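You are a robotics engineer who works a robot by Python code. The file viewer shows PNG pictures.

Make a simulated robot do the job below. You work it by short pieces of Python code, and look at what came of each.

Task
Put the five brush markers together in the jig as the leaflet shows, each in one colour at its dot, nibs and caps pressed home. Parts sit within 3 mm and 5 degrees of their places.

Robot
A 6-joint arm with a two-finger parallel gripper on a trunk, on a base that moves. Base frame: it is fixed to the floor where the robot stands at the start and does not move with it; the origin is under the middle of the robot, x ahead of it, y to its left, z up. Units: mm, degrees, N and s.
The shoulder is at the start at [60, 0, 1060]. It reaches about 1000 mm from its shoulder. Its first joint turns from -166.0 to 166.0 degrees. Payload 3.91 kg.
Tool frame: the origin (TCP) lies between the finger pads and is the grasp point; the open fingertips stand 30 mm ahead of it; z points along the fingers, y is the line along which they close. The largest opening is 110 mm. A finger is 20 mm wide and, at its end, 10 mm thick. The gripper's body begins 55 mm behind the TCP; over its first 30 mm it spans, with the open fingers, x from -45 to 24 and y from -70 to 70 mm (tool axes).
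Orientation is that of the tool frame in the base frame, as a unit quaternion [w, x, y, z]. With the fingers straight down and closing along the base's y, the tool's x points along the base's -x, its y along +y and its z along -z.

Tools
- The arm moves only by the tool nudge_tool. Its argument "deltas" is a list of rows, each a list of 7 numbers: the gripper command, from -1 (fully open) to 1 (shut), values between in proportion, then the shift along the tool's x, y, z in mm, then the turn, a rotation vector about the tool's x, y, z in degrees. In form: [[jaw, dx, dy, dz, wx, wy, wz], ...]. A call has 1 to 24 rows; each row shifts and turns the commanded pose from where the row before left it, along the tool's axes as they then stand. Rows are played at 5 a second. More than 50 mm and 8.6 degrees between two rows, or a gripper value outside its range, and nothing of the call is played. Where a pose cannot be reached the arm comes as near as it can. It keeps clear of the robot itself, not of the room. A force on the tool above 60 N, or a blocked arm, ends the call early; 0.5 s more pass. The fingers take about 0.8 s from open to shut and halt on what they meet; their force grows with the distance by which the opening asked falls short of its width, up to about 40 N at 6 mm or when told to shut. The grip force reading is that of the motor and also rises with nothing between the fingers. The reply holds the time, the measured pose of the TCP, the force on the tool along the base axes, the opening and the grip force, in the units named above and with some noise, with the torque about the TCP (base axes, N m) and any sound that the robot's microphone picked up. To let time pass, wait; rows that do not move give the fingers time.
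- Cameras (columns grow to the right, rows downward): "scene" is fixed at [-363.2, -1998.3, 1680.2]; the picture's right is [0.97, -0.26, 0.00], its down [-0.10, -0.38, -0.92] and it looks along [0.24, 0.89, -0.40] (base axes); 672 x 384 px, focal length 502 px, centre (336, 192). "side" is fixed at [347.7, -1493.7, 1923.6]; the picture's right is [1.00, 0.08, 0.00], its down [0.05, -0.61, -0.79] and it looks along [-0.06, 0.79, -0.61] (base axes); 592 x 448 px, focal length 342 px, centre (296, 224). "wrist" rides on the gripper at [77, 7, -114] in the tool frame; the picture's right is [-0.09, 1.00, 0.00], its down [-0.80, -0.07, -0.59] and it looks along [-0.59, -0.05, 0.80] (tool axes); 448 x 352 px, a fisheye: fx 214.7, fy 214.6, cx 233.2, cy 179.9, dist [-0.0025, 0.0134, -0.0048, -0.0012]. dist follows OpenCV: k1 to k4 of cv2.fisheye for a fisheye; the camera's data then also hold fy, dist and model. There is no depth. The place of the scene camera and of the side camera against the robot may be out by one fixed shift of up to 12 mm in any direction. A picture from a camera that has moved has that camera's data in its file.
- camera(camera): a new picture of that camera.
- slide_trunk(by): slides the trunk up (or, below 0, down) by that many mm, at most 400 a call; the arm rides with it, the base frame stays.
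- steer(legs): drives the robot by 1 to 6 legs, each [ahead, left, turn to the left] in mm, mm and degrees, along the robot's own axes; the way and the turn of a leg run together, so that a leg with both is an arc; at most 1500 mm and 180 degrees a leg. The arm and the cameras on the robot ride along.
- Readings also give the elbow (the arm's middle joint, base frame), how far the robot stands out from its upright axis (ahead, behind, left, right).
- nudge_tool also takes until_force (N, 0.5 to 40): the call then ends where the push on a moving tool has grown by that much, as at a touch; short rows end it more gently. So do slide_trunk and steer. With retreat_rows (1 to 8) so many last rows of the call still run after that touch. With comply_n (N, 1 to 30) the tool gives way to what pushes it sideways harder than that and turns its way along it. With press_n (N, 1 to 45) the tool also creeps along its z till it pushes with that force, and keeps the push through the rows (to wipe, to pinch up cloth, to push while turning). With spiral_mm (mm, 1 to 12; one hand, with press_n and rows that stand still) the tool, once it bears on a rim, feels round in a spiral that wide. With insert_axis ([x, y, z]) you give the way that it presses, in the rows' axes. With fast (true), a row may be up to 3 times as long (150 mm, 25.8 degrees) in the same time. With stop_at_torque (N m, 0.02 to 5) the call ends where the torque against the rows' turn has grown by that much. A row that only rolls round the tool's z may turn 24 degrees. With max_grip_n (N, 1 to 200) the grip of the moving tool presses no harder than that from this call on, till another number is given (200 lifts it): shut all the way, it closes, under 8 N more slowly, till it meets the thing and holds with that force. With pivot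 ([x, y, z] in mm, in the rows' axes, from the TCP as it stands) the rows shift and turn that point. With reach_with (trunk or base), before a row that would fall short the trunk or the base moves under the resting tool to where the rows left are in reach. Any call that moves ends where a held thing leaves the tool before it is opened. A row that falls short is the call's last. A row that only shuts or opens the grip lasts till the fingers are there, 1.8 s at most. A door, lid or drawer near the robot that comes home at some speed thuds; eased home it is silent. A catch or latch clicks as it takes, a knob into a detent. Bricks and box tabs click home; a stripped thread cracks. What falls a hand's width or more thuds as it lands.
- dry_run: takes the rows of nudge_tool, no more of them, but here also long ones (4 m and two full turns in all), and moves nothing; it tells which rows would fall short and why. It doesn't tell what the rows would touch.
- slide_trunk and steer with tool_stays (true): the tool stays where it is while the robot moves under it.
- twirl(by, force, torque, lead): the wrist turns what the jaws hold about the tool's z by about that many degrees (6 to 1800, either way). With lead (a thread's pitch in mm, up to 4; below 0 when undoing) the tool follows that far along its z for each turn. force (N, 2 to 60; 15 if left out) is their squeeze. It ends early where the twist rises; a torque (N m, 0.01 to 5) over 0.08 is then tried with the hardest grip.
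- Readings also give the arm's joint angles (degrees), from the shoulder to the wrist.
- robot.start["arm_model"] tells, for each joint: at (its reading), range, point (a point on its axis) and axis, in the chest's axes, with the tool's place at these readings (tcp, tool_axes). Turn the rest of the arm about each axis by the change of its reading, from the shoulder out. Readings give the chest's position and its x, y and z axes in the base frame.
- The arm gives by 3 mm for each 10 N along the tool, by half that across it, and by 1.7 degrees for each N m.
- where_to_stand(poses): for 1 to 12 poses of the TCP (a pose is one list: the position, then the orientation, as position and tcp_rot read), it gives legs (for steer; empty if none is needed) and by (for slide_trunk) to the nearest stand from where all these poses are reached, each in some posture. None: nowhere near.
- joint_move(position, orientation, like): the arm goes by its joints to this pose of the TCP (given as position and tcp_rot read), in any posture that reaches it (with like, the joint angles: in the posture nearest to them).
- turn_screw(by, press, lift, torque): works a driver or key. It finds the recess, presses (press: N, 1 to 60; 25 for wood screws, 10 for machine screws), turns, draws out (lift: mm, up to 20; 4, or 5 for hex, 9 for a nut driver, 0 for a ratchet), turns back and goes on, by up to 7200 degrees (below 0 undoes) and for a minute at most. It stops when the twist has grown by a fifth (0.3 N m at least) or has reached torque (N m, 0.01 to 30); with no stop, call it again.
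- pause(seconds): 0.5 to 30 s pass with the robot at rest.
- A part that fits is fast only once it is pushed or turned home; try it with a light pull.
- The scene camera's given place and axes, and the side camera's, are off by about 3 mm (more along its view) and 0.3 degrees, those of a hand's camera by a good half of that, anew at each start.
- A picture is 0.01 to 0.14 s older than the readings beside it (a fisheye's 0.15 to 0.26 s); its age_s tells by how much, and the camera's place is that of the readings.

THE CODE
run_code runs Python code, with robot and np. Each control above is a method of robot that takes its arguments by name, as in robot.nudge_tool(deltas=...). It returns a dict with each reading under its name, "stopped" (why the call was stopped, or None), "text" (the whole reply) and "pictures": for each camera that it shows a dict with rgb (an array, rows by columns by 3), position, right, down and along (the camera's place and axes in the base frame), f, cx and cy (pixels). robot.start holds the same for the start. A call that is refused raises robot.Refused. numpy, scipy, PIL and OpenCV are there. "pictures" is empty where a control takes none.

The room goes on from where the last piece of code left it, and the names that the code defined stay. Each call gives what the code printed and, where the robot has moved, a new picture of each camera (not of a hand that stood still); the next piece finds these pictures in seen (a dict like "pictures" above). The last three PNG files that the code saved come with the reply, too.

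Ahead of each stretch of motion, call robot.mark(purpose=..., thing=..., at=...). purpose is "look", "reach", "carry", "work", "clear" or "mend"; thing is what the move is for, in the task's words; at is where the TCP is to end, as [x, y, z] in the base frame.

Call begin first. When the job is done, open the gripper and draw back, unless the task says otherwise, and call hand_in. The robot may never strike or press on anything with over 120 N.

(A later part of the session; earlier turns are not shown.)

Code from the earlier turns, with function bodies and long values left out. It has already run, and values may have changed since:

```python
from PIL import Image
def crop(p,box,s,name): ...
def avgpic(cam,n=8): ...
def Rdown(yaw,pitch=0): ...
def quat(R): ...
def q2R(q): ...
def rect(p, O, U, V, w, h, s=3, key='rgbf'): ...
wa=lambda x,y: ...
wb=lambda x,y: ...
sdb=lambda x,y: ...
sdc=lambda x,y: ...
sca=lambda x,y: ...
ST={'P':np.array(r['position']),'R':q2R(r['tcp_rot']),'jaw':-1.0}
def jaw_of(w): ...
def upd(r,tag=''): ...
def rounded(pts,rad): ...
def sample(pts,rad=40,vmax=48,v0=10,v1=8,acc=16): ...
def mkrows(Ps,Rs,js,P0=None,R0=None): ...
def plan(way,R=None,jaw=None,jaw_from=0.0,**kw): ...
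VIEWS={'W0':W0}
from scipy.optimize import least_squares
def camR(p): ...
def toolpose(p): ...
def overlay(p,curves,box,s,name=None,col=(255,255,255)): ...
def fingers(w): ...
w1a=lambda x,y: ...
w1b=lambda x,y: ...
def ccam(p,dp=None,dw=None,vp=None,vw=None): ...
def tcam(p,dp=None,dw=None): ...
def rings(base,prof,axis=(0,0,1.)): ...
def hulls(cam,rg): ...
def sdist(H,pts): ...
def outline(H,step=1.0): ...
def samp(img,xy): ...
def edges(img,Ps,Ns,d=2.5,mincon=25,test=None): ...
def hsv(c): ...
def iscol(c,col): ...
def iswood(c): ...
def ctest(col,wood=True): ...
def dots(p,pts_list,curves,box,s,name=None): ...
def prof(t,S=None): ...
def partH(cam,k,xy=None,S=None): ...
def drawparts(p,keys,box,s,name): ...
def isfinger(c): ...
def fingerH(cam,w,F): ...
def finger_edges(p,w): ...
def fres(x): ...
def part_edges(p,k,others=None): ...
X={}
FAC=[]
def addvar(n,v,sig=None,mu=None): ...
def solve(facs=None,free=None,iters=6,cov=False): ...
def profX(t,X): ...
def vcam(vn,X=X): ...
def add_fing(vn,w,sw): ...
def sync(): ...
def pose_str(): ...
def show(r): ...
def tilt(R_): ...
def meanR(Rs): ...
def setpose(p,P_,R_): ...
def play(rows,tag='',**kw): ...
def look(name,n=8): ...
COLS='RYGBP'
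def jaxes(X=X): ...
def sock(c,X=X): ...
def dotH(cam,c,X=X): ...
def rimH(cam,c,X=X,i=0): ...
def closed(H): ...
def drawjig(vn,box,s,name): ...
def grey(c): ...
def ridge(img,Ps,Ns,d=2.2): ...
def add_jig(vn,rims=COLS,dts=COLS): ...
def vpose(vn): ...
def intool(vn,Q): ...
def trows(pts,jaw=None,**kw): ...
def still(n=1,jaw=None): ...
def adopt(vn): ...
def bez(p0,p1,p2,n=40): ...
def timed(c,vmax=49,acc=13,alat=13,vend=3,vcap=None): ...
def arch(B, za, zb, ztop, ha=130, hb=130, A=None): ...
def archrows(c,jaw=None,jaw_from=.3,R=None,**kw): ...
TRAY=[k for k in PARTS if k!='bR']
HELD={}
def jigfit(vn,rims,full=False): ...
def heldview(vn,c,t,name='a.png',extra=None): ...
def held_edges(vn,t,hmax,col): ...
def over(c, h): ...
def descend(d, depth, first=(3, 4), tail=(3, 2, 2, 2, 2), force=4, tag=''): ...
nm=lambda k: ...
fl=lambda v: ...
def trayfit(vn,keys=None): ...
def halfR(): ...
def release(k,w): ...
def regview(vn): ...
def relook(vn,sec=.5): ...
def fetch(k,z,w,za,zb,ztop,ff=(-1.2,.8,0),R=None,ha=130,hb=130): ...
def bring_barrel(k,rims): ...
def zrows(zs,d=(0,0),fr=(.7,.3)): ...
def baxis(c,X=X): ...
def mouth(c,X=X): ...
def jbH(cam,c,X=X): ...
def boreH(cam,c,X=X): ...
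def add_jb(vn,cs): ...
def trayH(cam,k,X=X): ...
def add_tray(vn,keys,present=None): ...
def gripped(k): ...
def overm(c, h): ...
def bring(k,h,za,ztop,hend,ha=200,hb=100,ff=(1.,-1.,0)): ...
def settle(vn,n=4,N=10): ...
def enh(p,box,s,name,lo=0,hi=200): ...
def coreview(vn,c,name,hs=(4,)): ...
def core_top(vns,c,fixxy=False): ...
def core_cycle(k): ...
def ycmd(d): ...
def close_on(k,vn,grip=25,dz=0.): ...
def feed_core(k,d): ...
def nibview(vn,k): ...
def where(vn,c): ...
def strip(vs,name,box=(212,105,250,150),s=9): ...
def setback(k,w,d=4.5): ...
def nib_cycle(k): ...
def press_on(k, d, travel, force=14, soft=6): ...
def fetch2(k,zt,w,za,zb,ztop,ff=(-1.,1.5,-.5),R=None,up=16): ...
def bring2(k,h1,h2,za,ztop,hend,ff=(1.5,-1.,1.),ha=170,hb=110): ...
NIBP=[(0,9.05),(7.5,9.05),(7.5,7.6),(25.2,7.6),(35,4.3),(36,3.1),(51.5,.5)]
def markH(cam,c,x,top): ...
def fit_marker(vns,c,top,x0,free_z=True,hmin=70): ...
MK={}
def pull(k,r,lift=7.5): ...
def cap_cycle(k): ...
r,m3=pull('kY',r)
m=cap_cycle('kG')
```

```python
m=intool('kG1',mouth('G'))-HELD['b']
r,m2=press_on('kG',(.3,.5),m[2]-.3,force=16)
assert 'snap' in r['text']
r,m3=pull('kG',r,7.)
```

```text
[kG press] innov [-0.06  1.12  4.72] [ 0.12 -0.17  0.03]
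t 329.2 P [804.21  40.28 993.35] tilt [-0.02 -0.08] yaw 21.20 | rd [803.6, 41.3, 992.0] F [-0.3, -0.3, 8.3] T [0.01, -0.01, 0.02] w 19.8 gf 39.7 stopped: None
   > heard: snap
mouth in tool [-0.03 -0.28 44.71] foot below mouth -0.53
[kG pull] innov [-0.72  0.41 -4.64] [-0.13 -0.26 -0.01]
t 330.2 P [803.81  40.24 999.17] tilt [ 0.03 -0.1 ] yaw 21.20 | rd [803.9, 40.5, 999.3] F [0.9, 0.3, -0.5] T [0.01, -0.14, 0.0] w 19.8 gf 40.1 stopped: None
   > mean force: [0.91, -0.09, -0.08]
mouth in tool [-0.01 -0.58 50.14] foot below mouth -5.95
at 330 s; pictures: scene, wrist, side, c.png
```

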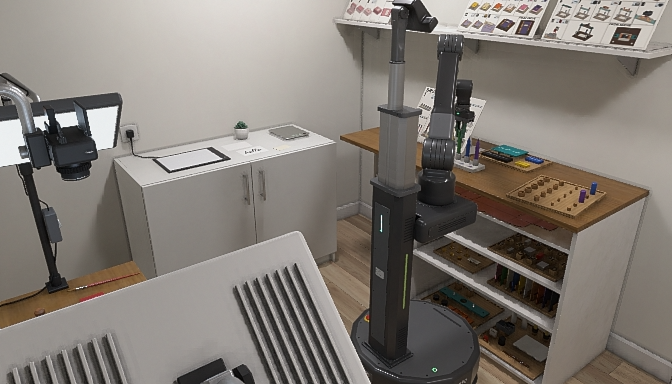

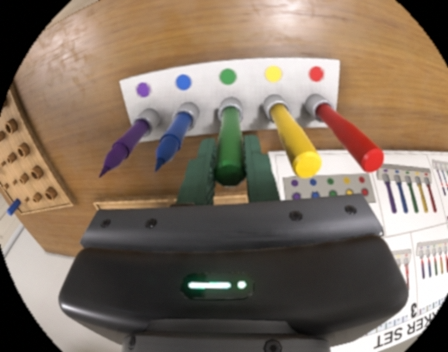

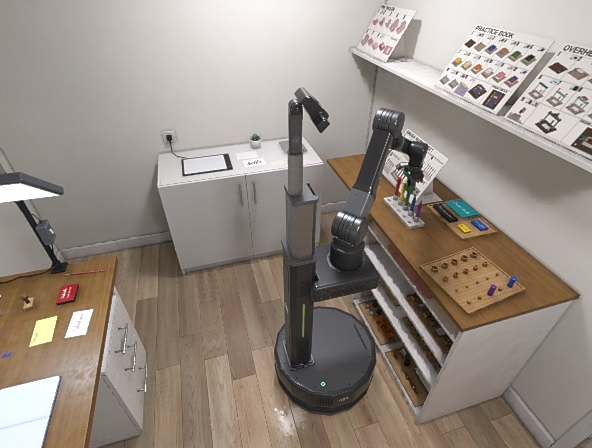

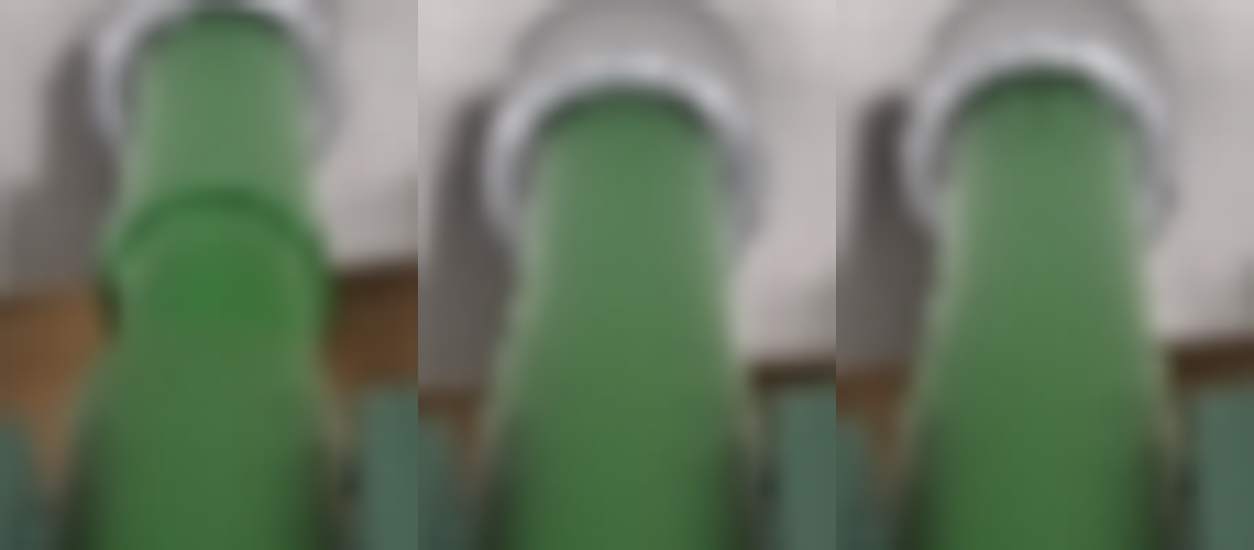

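```python
setback('kG',33,7.)
m=cap_cycle('kB')
```

```text
[kG back] innov [0.43 0.63 2.37] [-0.31 -0.04 -0.01]
t 331.6 P [804.32  41.03 993.66] tilt [ 0.06 -0.29] yaw 21.19 | rd [804.5, 41.5, 993.7] F [0.9, -0.6, 0.6] T [-0.03, -0.02, 0.01] w 19.8 gf 40.0 stopped: stopped in row 4: the force on the tool changed by as much as was asked; the commanded pose now lies on the row's line, as far along as the tool got
   > stopped in row 4: the force on the tool changed by as much as was asked; the commanded pose now lies on the row's line, as far along as the tool got
[release kG] innov [-1.08  0.77 -0.42] [ 0.28 -0.16  0.02]
t 332.4 P [803.78  41.42 993.45] tilt [ 0.12 -0.17] yaw 21.20 | rd [803.6, 42.2, 992.9] F [0.2, 0.2, 0.2] T [-0.03, -0.04, -0.02] w 32.7 gf 0.2 stopped: None
   > mean force: [0.65, -0.42, -0.02]
mouth in tool [-0.07 -1.69 44.17]
[to kB] innov [ 1.16 -2.13 -2.55] [ 0.49  0.1  -0.05]
t 337.6 P [1150.33 -463.23  905.27] tilt [ 0.09 -0.02] yaw 21.18 | rd [1150.4, -463.0, 904.7] F [-0.5, -0.8, -0.6] T [-0.02, -0.02, -0.01] w 37.7 gf 0.0 stopped: None
first look [-0.35  2.62 56.98]
[down kB] innov [-2.08  3.28 -0.99] [ 0.3   0.15 -0.02]
t 338.7 P [1148.48 -461.12  892.77] tilt [0.05 0.06] yaw 21.18 | rd [1149.0, -460.8, 892.1] F [-0.6, 0.5, -0.2] T [0.0, 0.0, -0.02] w 37.7 gf 0.0 stopped: None
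   > mean force: [-0.08, -0.34, 0.4]
view corr [ 0.97 -0.9   0.97 -0.03 -0.06 -0.01] part in tool [-0.43 -1.28 45.21] [('kP', 0.32), ('kB', 0.35)]
[grip kB] innov [-1.19  1.56 -1.78] [ 0.24  0.14 -0.01]
t 339.9 P [1149.5  -461.38  892.04] tilt [0.01 0.12] yaw 21.18 | rd [1149.2, -461.0, 892.0] F [0.2, -0.4, 0.2] T [0.01, 0.0, 0.02] w 19.8 gf 39.9 stopped: None
   > mean force: [-0.02, 0.1, 0.61]
in hand (array([-1.16,  0.15, -0.36]), 62, np.float64(0.3314596293185021)) [-0.43  0.   45.21]
[carry kB] innov [ 0.83 -1.63 -2.17] [-0.09  0.07 -0.03]
t 344.7 P [ 824.51  -11.72 1047.22] tilt [-0.   0.1] yaw 21.17 | rd [825.0, -11.3, 1046.5] F [0.0, -0.2, 0.1] T [0.01, -0.02, 0.0] w 19.8 gf 40.2 stopped: None
first look [ 0.92  2.04 53.56]
[near kB] innov [0.96 0.28 0.92] [-0.21  0.03 -0.06]
t 345.8 P [ 822.7    -8.84 1024.39] tilt [-0.01  0.05] yaw 21.16 | rd [823.1, -8.7, 1024.8] F [0.7, 0.2, 0.3] T [0.0, -0.02, 0.03] w 19.8 gf 40.1 stopped: None
   > mean force: [0.26, 0.26, -0.23]
view corr [ 0.03 -0.29 -0.11 -0.03 -0.01  0.04] mouth in tool [-0.55  0.21 75.11] held [-0.79  0.   45.21] [0.17, 0.11, 0.31, 0.25, 0.13]
at 346 s; pictures: scene, wrist, side, b.png, a.png
```

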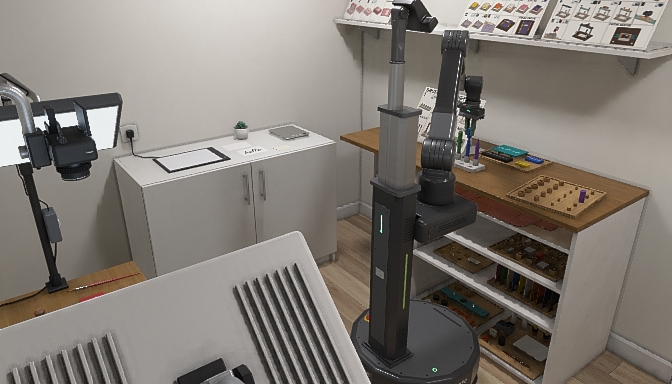

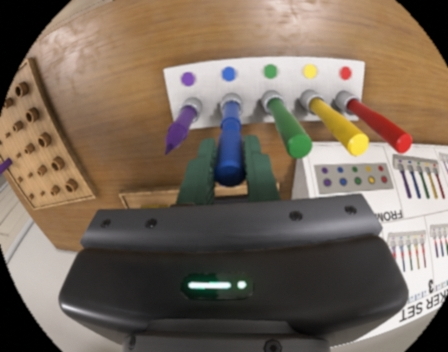

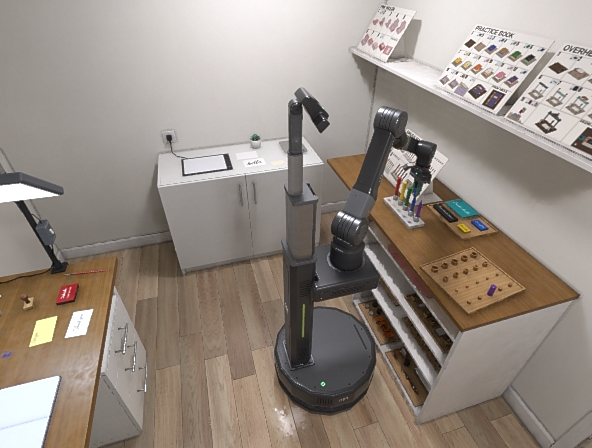

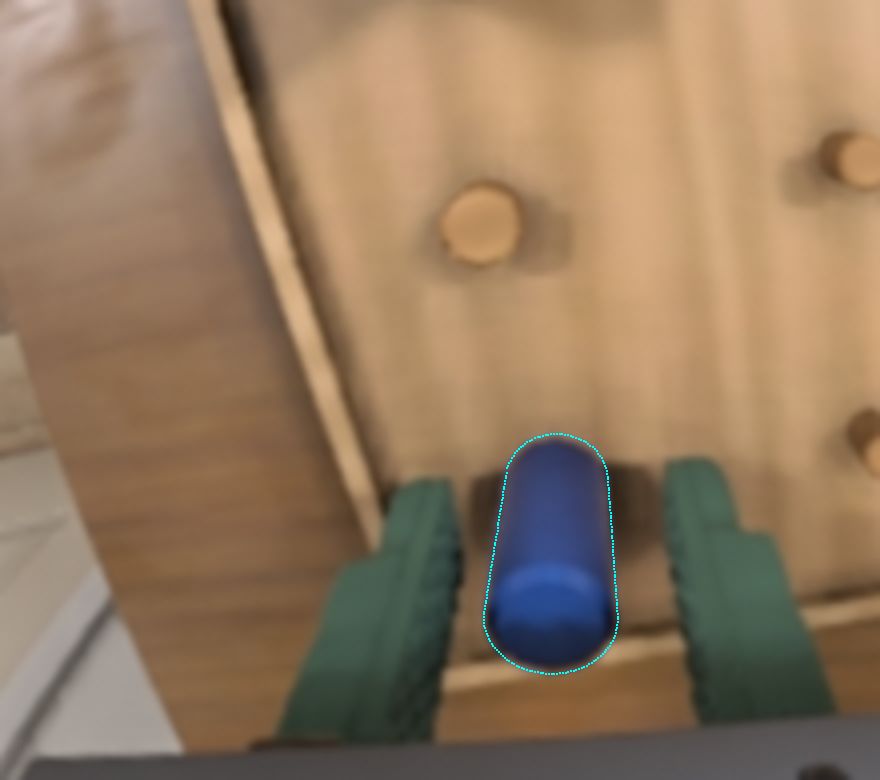

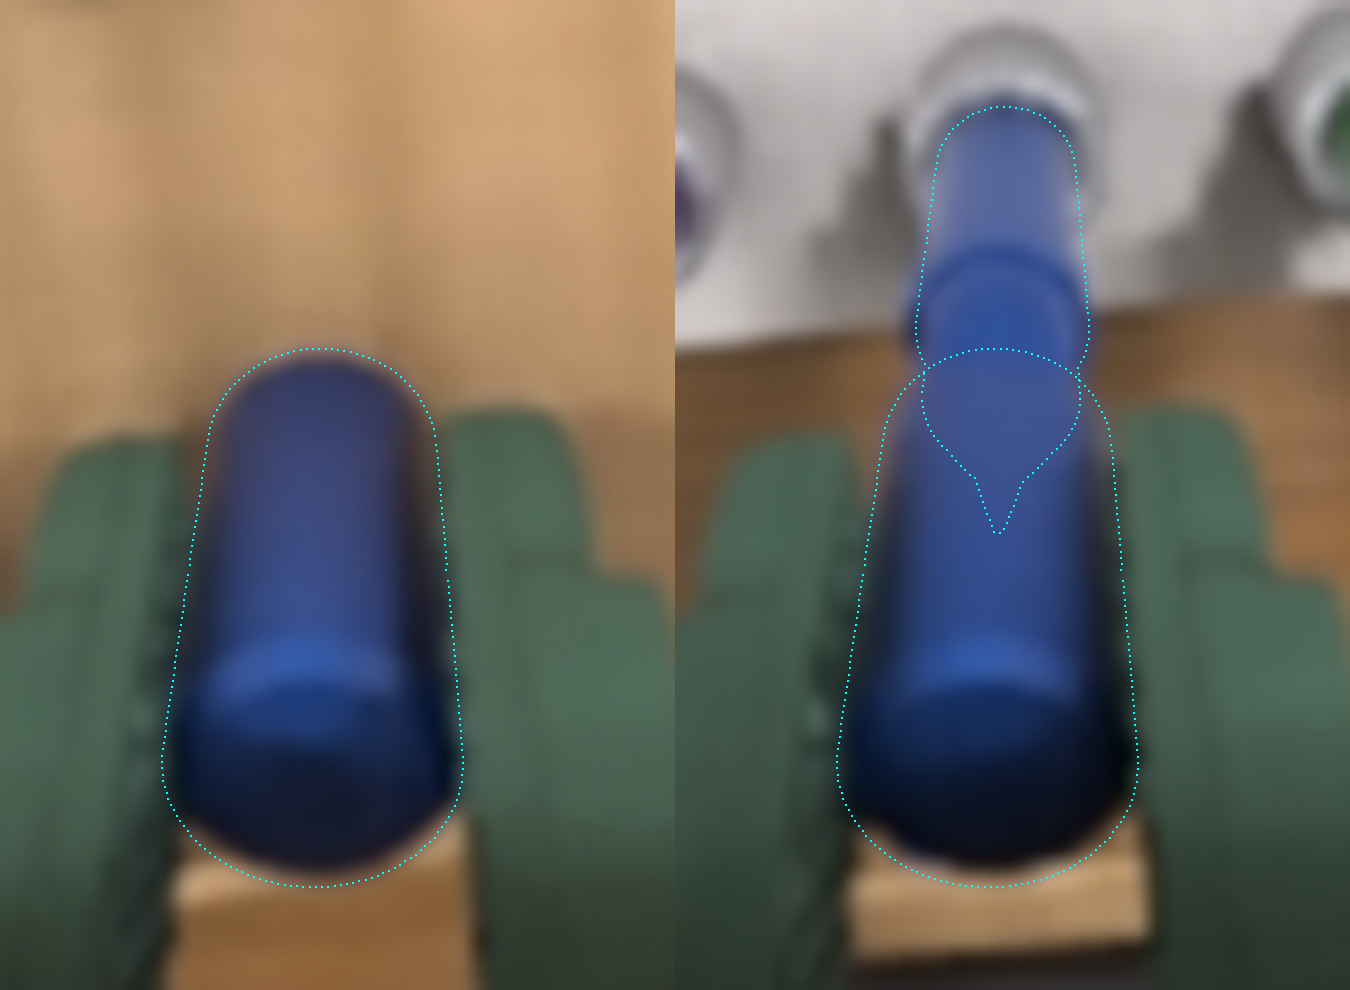

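```python
m=intool('kB1',mouth('B'))-HELD['b']
r,m2=press_on('kB',(.2,0.),m[2]+.6,force=16)
assert 'snap' in r['text']
r,m3=pull('kB',r,7.5)
```

```text
[kB press] innov [-0.78  0.96  5.26] [ 0.02 -0.12  0.08]
t 349.3 P [822.27  -8.85 994.02] tilt [0.02 0.06] yaw 21.17 | rd [822.2, -8.3, 994.5] F [-1.1, 0.1, 7.8] T [-0.03, -0.04, -0.02] w 19.8 gf 39.9 stopped: None
mouth in tool [-1.32 -1.04 44.89] foot below mouth 0.32
Traceback (most recent call last):
  File "code72", line 4, in <module>
    assert 'snap' in r['text']
           ^^^^^^^^^^^^^^^^^^^
AssertionError
at 349 s; pictures: scene, wrist, side
```

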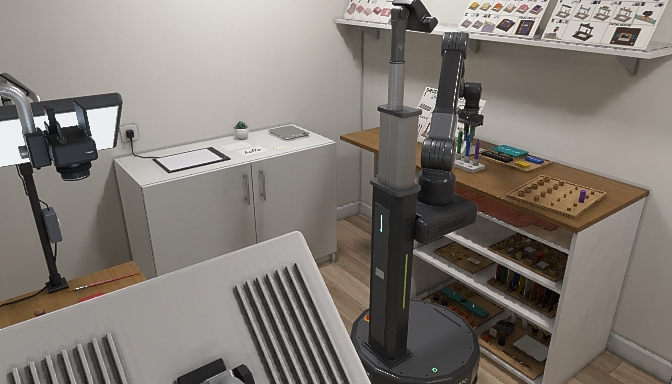

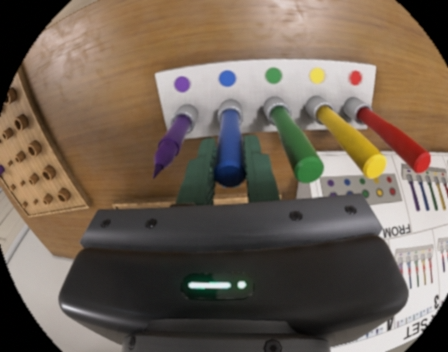

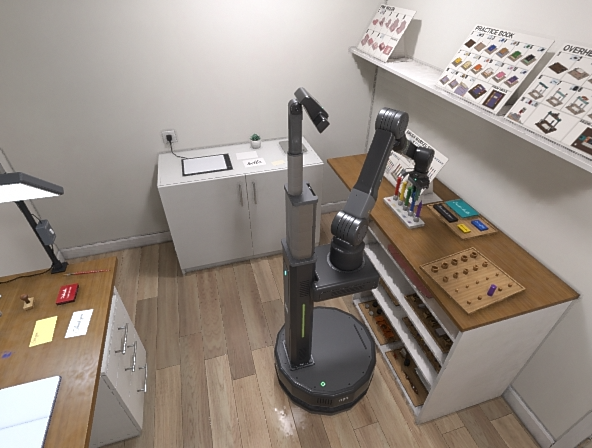

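```python
r=play(zrows([1.2,1.2,1.],(-.2,-.4))+still(1),'kB press more',until_force=14)
where('kB2b','B')
```

```text
[kB press more] innov [0.79 0.46 2.99] [-0.11 -0.16  0.02]
t 350.3 P [822.15  -8.4  993.63] tilt [0.05 0.03] yaw 21.18 | rd [822.7, -7.7, 993.6] F [-0.4, -0.8, 16.5] T [-0.12, 0.04, 0.04] w 19.8 gf 40.0 stopped: None
   > heard: snap
mouth in tool [-0.15 -0.28 43.93] foot below mouth 1.28
at 350 s; pictures: scene, wrist, side
```

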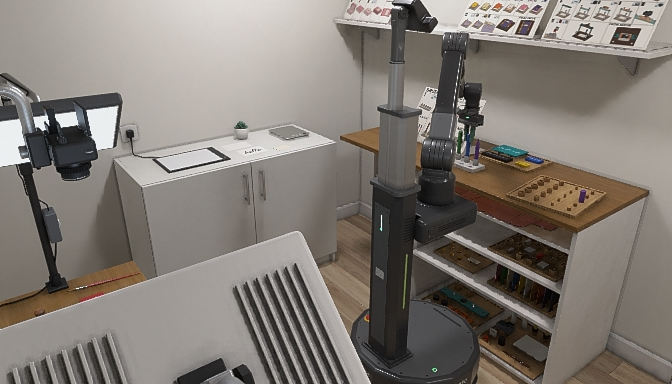

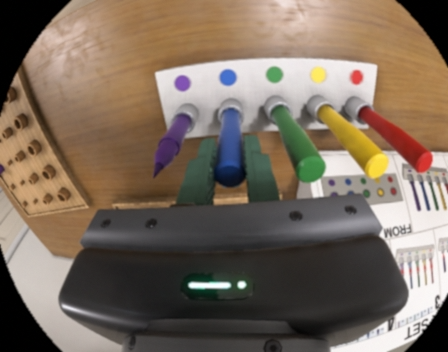

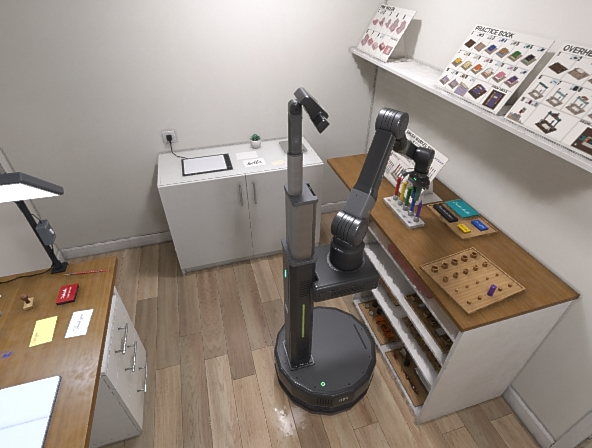

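```python
r,m3=pull('kB',r,7.5)
```

```text
[kB pull] innov [-0.42 -0.23 -6.37] [-0.04  0.11  0.03]
t 351.4 P [ 822.71   -8.58 1000.05] tilt [0.03 0.03] yaw 21.19 | rd [823.4, -8.8, 999.5] F [0.7, 0.0, 0.7] T [0.0, 0.0, 0.02] w 19.8 gf 39.9 stopped: None
   > mean force: [0.02, 0.09, -0.39]
mouth in tool [-0.51 -0.03 50.09] foot below mouth -4.87
at 351 s; pictures: scene, wrist, side, c.png
```

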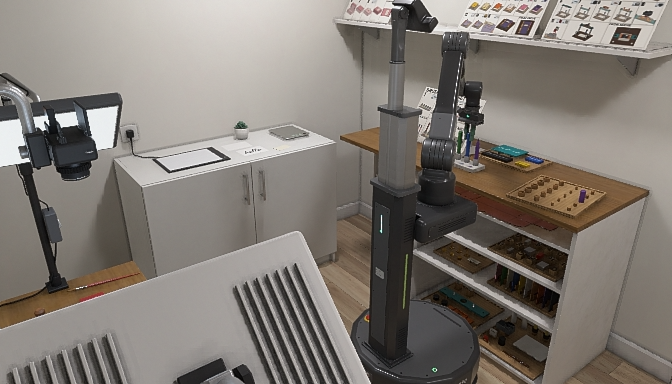

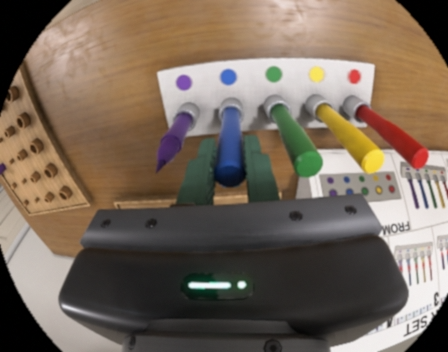

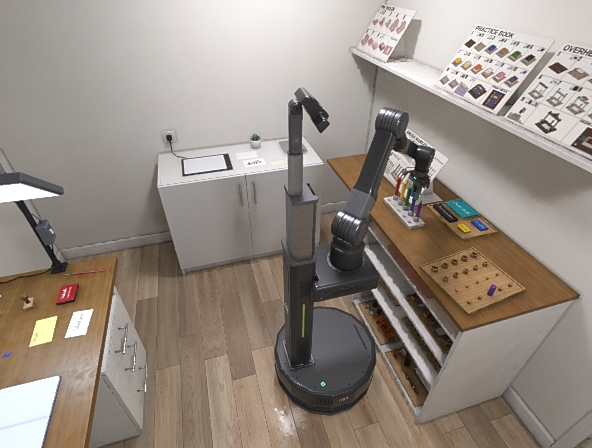

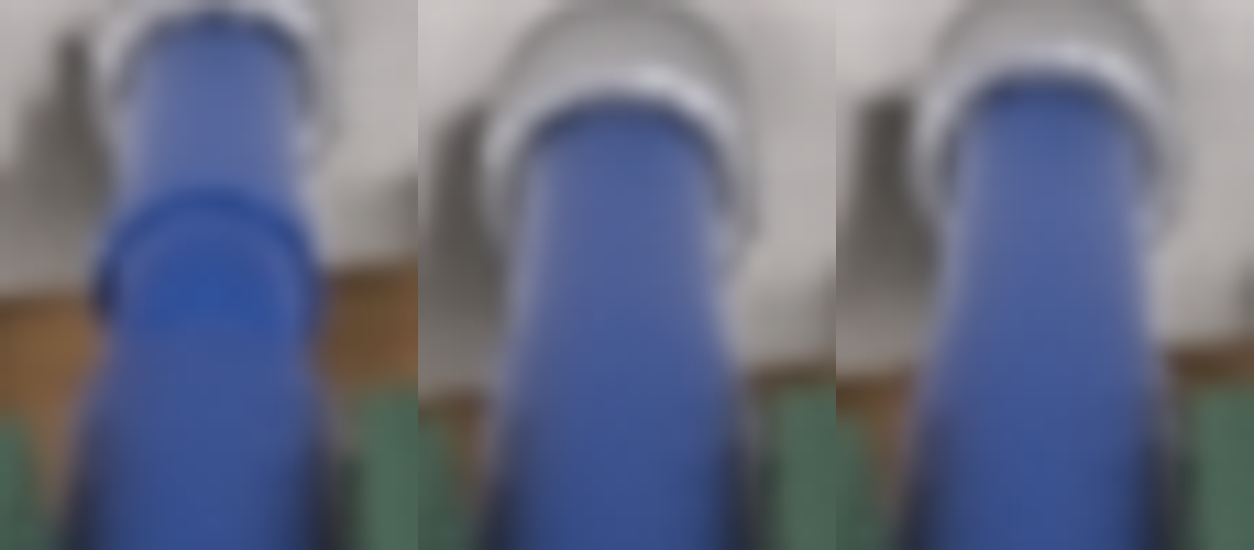

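```python
setback('kB',33,7.5)
m=cap_cycle('kP')
```

```text
[kB back] innov [-0.29  1.12  3.08] [-0.2   0.03  0.05]
t 352.9 P [822.37  -7.73 993.82] tilt [ 0.01 -0.09] yaw 21.22 | rd [821.8, -7.7, 993.8] F [-0.5, -0.9, -0.3] T [-0.04, -0.01, 0.03] w 19.8 gf 40.2 stopped: stopped in row 4: the force on the tool changed by as much as was asked; the commanded pose now lies on the row's line, as far along as the tool got
   > stopped in row 4: the force on the tool changed by as much as was asked; the commanded pose now lies on the row's line, as far along as the tool got
[release kB] innov [0.41 0.38 0.23] [-0.13  0.08  0.02]
t 353.6 P [822.58  -7.54 993.93] tilt [-0.02 -0.14] yaw 21.23 | rd [822.2, -7.3, 994.0] F [-0.5, 0.7, 0.3] T [-0.02, -0.01, 0.01] w 32.7 gf 0.1 stopped: None
   > mean force: [0.34, -0.24, -0.03]
mouth in tool [ 0.35 -0.8  44.48]
[to kP] innov [-2.1  -1.43 -0.95] [ 0.14  0.14 -0.05]
t 358.4 P [1049.14 -516.01  907.11] tilt [-0.06 -0.1 ] yaw 21.21 | rd [1049.0, -515.6, 906.9] F [-0.5, 0.3, 0.5] T [0.02, -0.02, -0.02] w 37.9 gf 0.1 stopped: None
first look [-2.92  2.   59.37]
[down kP] innov [-0.85  3.15 -0.77] [0.18 0.21 0.  ]
t 359.5 P [1052.15 -514.67  892.85] tilt [-0.12 -0.05] yaw 21.21 | rd [1051.7, -514.4, 891.8] F [0.1, -0.4, -0.6] T [0.0, -0.03, 0.01] w 37.9 gf 0.1 stopped: None
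   > mean force: [-0.19, 0.07, -0.03]
view corr [ 0.42 -1.18  0.24 -0.03  0.01 -0.01] part in tool [ 0.39 -0.28 44.47] [('kP', 0.47)]
[grip kP] innov [-0.75  0.99 -0.73] [0.19 0.26 0.  ]
t 360.5 P [1052.35 -515.64  892.87] tilt [-0.18  0.  ] yaw 21.21 | rd [1051.9, -514.7, 891.8] F [0.2, -0.7, 0.5] T [-0.02, 0.0, 0.01] w 19.9 gf 40.1 stopped: None
   > mean force: [-0.28, 0.14, 0.01]
in hand (array([-0.33, -0.11, -0.37]), 58, np.float64(0.24232069904671583)) [ 0.39  0.   44.47]
[carry kP] innov [-1.3   0.7  -1.53] [ 0.02 -0.09 -0.03]
t 364.9 P [ 843.39  -57.71 1047.59] tilt [-0.16  0.01] yaw 21.20 | rd [842.8, -57.1, 1046.4] F [0.8, -0.1, -0.7] T [0.0, -0.02, 0.01] w 19.9 gf 39.9 stopped: None
first look [ 0.06 -1.68 52.8 ]
[near kP] innov [ 1.73 -0.75  0.59] [-0.09  0.03  0.  ]
t 366.0 P [ 844.51  -57.18 1023.54] tilt [-0.17 -0.01] yaw 21.21 | rd [844.4, -57.4, 1023.1] F [-0.1, -0.3, -0.1] T [0.02, 0.01, -0.05] w 19.9 gf 39.2 stopped: None
   > mean force: [-0.03, 0.14, -0.29]
view corr [-0.18 -0.16 -0.4  -0.07 -0.01  0.02] mouth in tool [ 1.28  0.87 73.96] held [ 0.03  0.   44.47] [0.16, 0.09, 0.23, 0.25, 0.1]
at 366 s; pictures: scene, wrist, side, b.png, a.png
```

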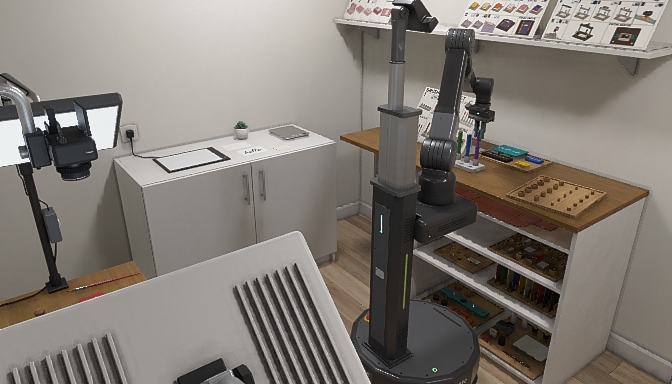

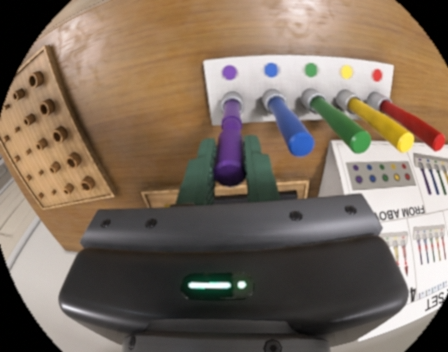

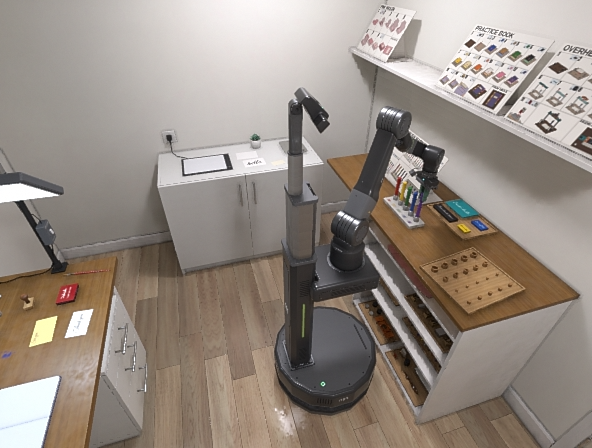

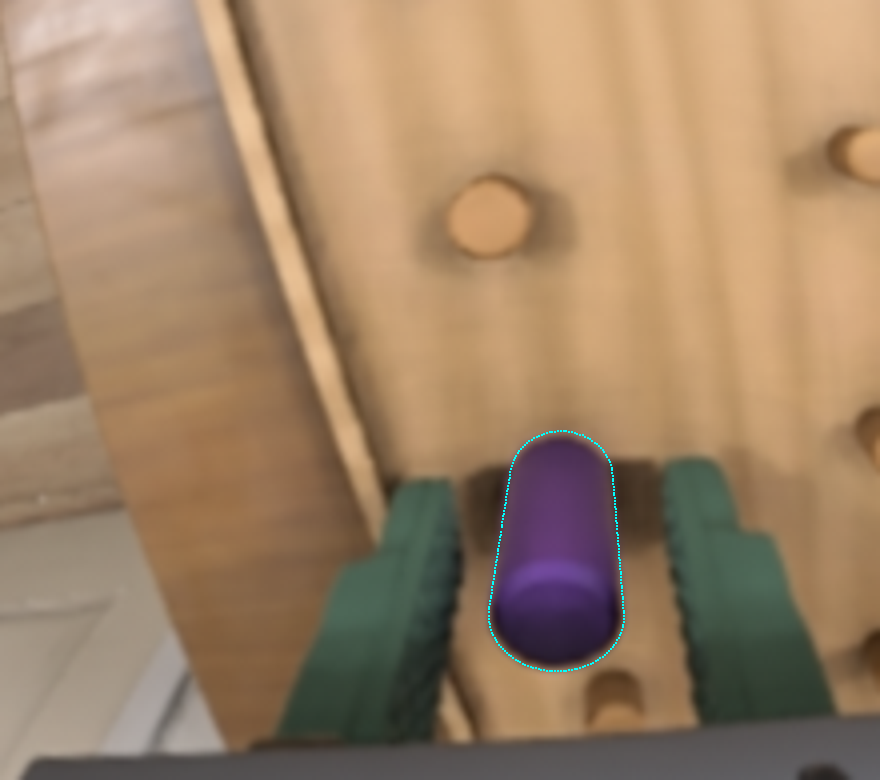

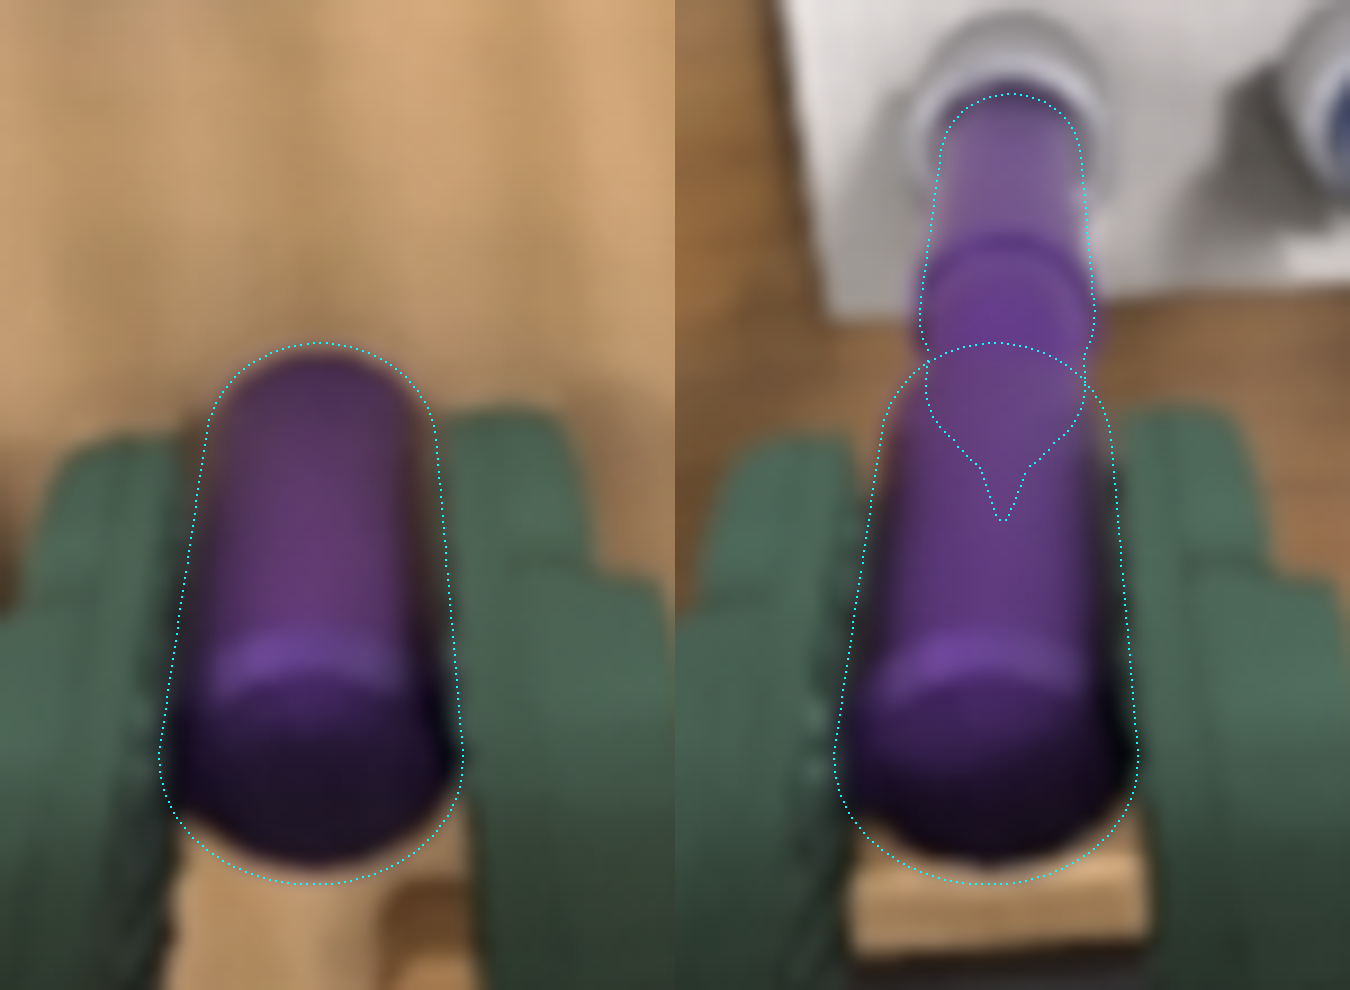

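```python
m=intool('kP1',mouth('P'))-HELD['b']
r,m2=press_on('kP',(1.1,.8),m[2]+1.8,force=18)
assert 'snap' in r['text']
r,m3=pull('kP',r,7.5)
```

```text
[kP press] innov [ 0.69 -0.18  6.45] [ 0.08 -0.15 -0.  ]
t 369.9 P [843.15 -57.17 993.26] tilt [-0.14  0.  ] yaw 21.21 | rd [844.0, -56.9, 993.0] F [-1.1, -0.2, 11.5] T [-0.04, 0.07, -0.02] w 19.9 gf 40.3 stopped: None
   > heard: snap
mouth in tool [ 0.25  0.03 43.6 ] foot below mouth 0.87
[kP pull] innov [ 0.71 -0.33 -4.29] [-0.02  0.05  0.07]
t 371.0 P [ 843.23  -57.22 1000.03] tilt [-0.15 -0.  ] yaw 21.22 | rd [843.2, -57.5, 999.7] F [-0.6, -0.2, 0.1] T [0.0, 0.04, 0.01] w 19.9 gf 40.1 stopped: None
   > mean force: [-0.03, 0.09, -0.53]
mouth in tool [-0.36  0.13 49.52] foot below mouth -5.04
at 371 s; pictures: scene, wrist, side, c.png
```

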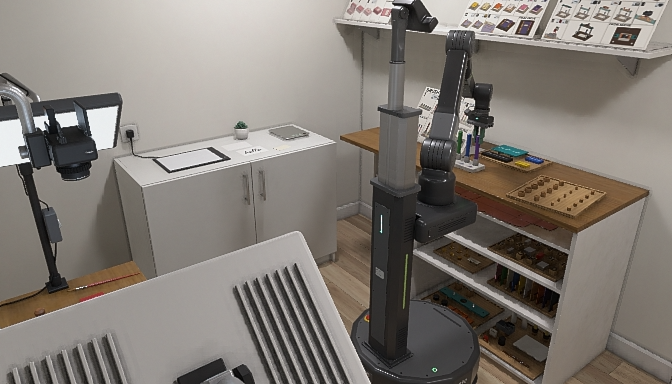

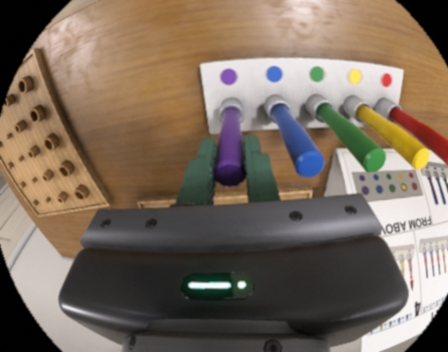

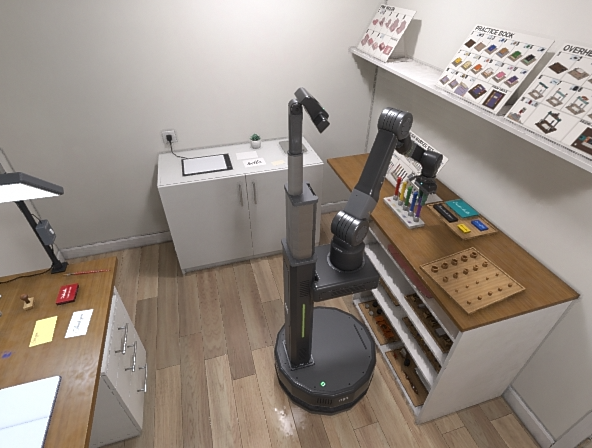

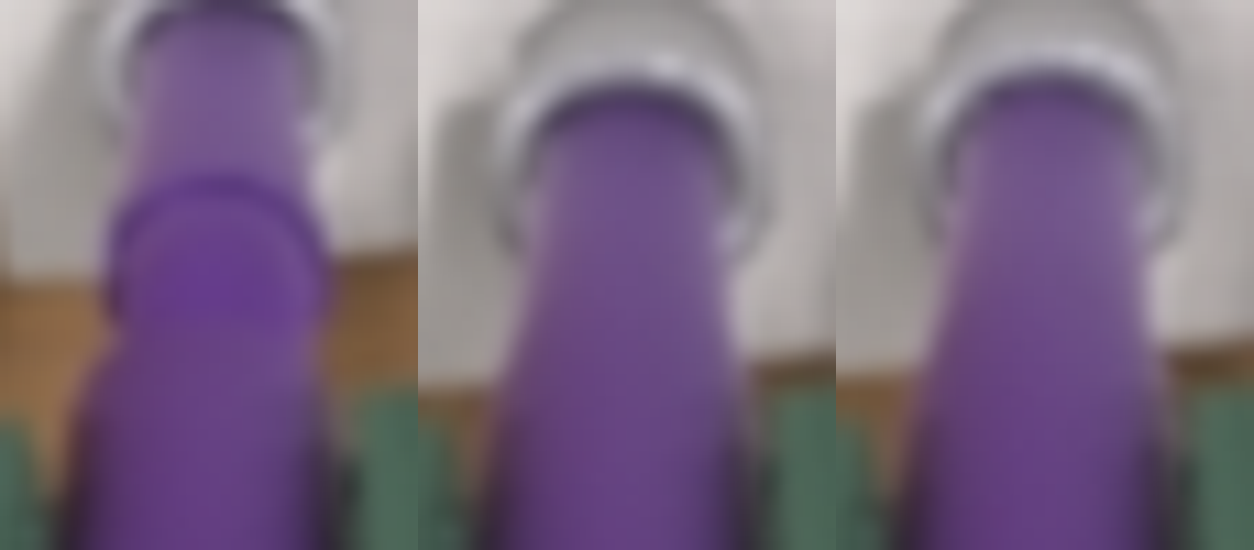

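```python
setback('kP',33,7.5)
P0=ST['P'].copy();end=np.array([785,-105,1135.])
c=np.vstack([P0,bez(np.r_[P0[:2],1040],np.r_[P0[:2],1105],end)])
Ps,fr=timed(c);rows=mkrows(Ps,[ST['R']]*len(Ps),[ST['jaw'] if p[2]<1060 else -1. for p in Ps])+still(3,-1.)
robot.mark(purpose="clear",thing="the five finished markers",at=fl(end))
r=play(rows,'withdraw')
look('end',14);jigfit('end','');print(X['end'],[round(f['rms'],2) for f in FAC if f['view']=='end'])
CAPP=[(0,9.05),(7.5,9.05),(7.5,10.2),(7.5+48.5,10.2)]
CV=dict(R=['kY1','kYe','kG1','kGe','kB1','end'],Y=['kG1','kGe','kB1','kBe','kP1','end'],G=['kB1','kBe','kP1','kPe','end'],B=['kP1','kPe','end'],P=['kPe','end'])
for c in COLS:
    res=fit_marker(CV[c],c,CAPP,[.3,.3,79.]);MK[c]=res[0];print(c,res,'lean deg %.2f'%np.degrees(np.hypot(*res[0][:2])/86))
crop(VIEWS['end'],(190,55,400,185),6,'a.png')
SD3=avgpic('side',10);crop(SD3,(370,150,530,320),6,'b.png')
```

```text
[kP back] innov [ 0.64 -0.25  3.43] [-0.03  0.03  0.05]
t 372.4 P [843.08 -57.62 993.6 ] tilt [-0.16 -0.02] yaw 21.25 | rd [843.4, -57.3, 993.9] F [-0.6, 1.0, 0.1] T [0.03, 0.03, 0.05] w 19.9 gf 39.8 stopped: stopped in row 4: the force on the tool changed by as much as was asked; the commanded pose now lies on the row's line, as far along as the tool got
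   > stopped in row 4: the force on the tool changed by as much as was asked; the commanded pose now lies on the row's line, as far along as the tool got
[release kP] innov [-0.48  0.38  0.23] [-0.04  0.03  0.02]
t 373.2 P [842.83 -57.43 993.72] tilt [-0.17 -0.03] yaw 21.26 | rd [842.9, -56.9, 994.1] F [-0.1, -0.1, -0.2] T [0.0, -0.05, -0.03] w 33.0 gf 0.1 stopped: None
   > mean force: [-0.04, -0.22, -0.34]
mouth in tool [ 0.   -0.37 43.95]
[withdraw] innov [-0.92 -2.86  1.06] [-0.03 -0.19 -0.07]
t 375.5 P [ 784.64 -107.84 1135.41] tilt [-0.11 -0.04] yaw 21.23 | rd [783.4, -107.4, 1135.0] F [0.1, -0.2, -0.8] T [0.03, -0.01, 0.0] w 109.9 gf 0.0 stopped: None
   > mean force: [-0.1, -0.22, 0.01]
[ 0.16  1.17  0.01  0.08 -0.01 -0.01] [0.13, 0.08, 0.08, 0.14, 0.04]
R (array([ 0.41,  0.82, 78.52]), [138, 172, 152, 185, 158, 91], 0.42) lean deg 0.61
Y (array([ 0.4 ,  0.2 , 79.84]), [139, 154, 154, 181, 108, 93], 0.45) lean deg 0.30
G (array([ 0.34,  0.58, 78.77]), [127, 148, 147, 178, 36], 0.59) lean deg 0.45
B (array([-0.52, -0.33, 81.59]), [137, 142, 82], 0.32) lean deg 0.41
P (array([-0.19,  0.19, 79.28]), [166, 78], 0.31) lean deg 0.18
at 376 s; pictures: scene, wrist, side, a.png, b.png
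```

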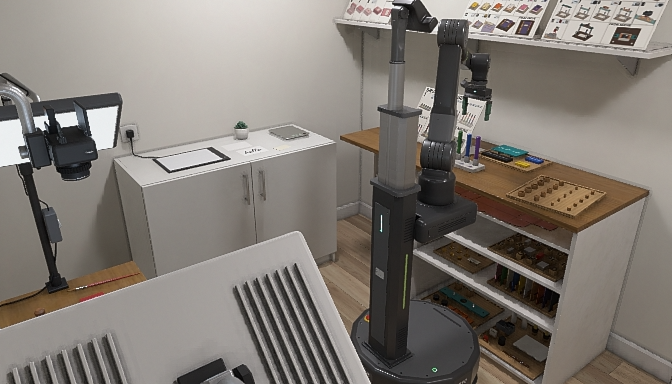

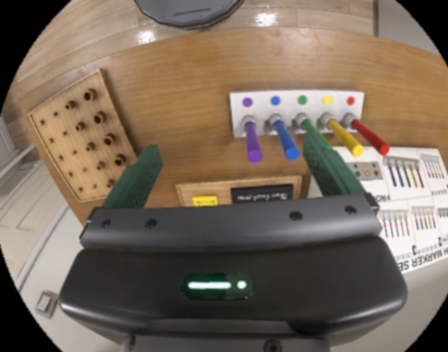

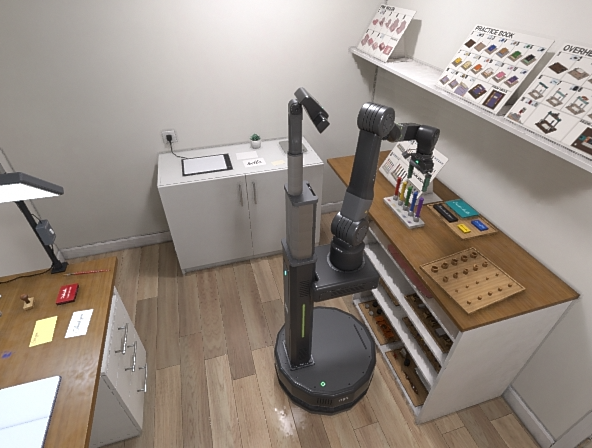

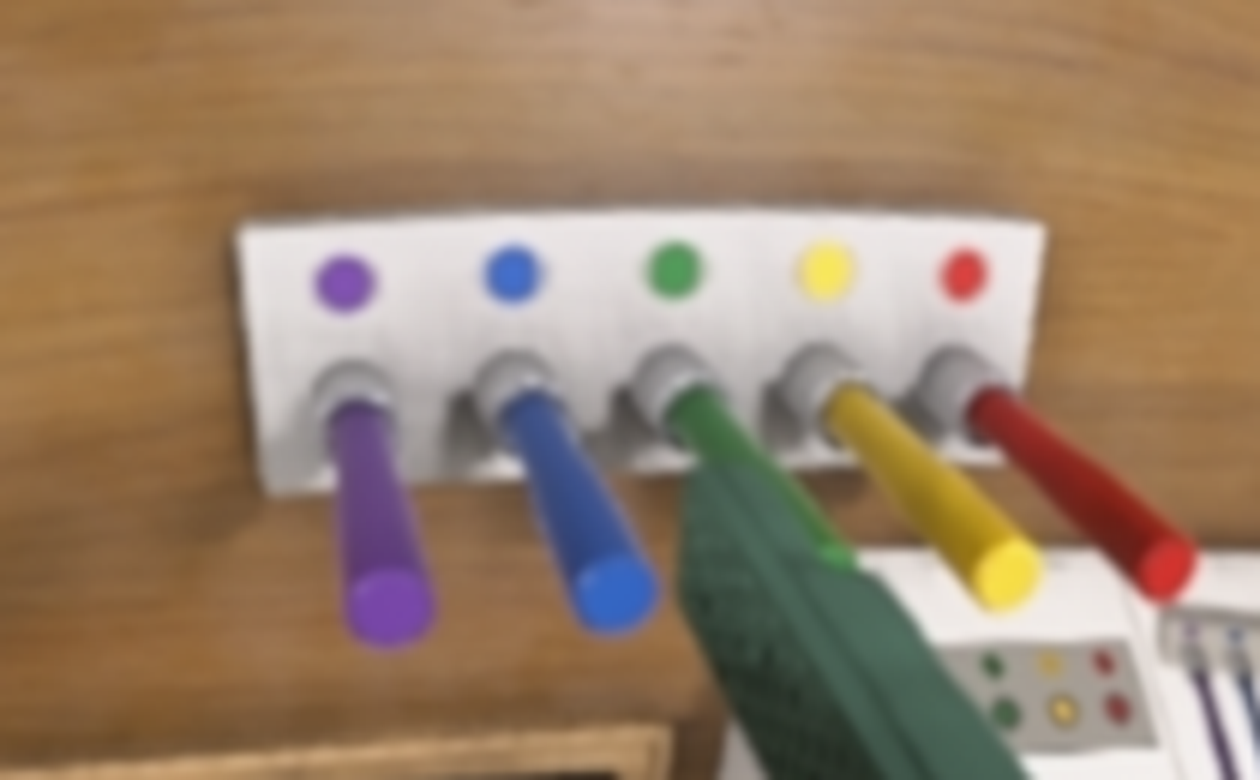

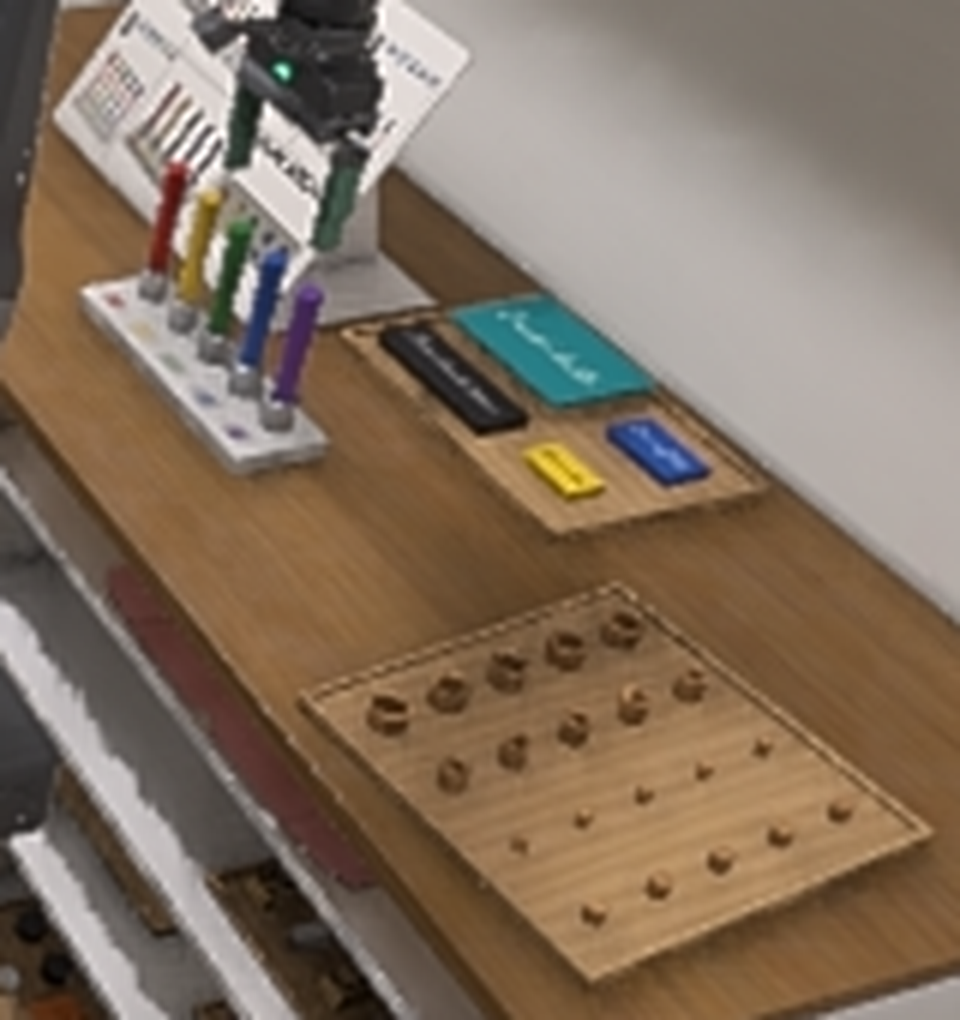

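```python
for c in COLS:
    print(c,'pressed %.1f released %.1f'%(intool('k'+c+('2b' if c=='B' else '2'),mouth(c))[2],intool('k'+c+'e',mouth(c))[2]),end=' | ')
    for vn in ('kBe','kP1','kPe','end'):
        if (c=='P' and vn in('kBe','kP1')) or (c=='G' and vn=='end'): continue
        cam=vcam(vn);x=np.array([.3,.4,79.])
        for it in range(3):
            Ps,Ns=outline(markH(cam,c,x,CAPP),.8);k=sdist(hulls(cam,rings(sock(c),[(0,14),(115,12)])),Ps)>0
            e=edges(VIEWS[vn]['rgbf'],Ps[k],Ns[k],2.2,25,lambda ci,co:(iswood(co)|grey(co))&(hsv(ci)[:,1]>.25))
            if len(e)<10: break
            s=least_squares(lambda y:np.r_[sdist(markH(cam,c,[.3,.4,y[0]],CAPP),e)-y[1],(y[1]+.3)*1],[x[2],-.3],loss='soft_l1',f_scale=.3);x[2]=s.x[0]
        else: print(vn,'%.1f'%(x[2]+56),end=' ')
    print()
cam=vcam('end');dots(VIEWS['end'],[outline(markH(cam,c,[.3,.4,79.],CAPP),1.)[0] for c in COLS],[],(225,100,400,175),8,'a.png')
```

```text
R pressed 44.3 released 45.1 | kBe 135.7 kP1 135.9 end 135.0 
Y pressed 44.4 released 44.1 | kBe 134.7 kP1 134.8 kPe 135.6 end 134.4 
G pressed 44.7 released 44.2 | kBe 134.7 kP1 135.1 kPe 135.3 
B pressed 43.9 released 44.5 | kBe 134.5 kP1 135.1 kPe 135.3 end 135.7 
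P pressed 43.6 released 44.0 | kPe 133.8 end 135.6
at 376 s; pictures: a.png
```

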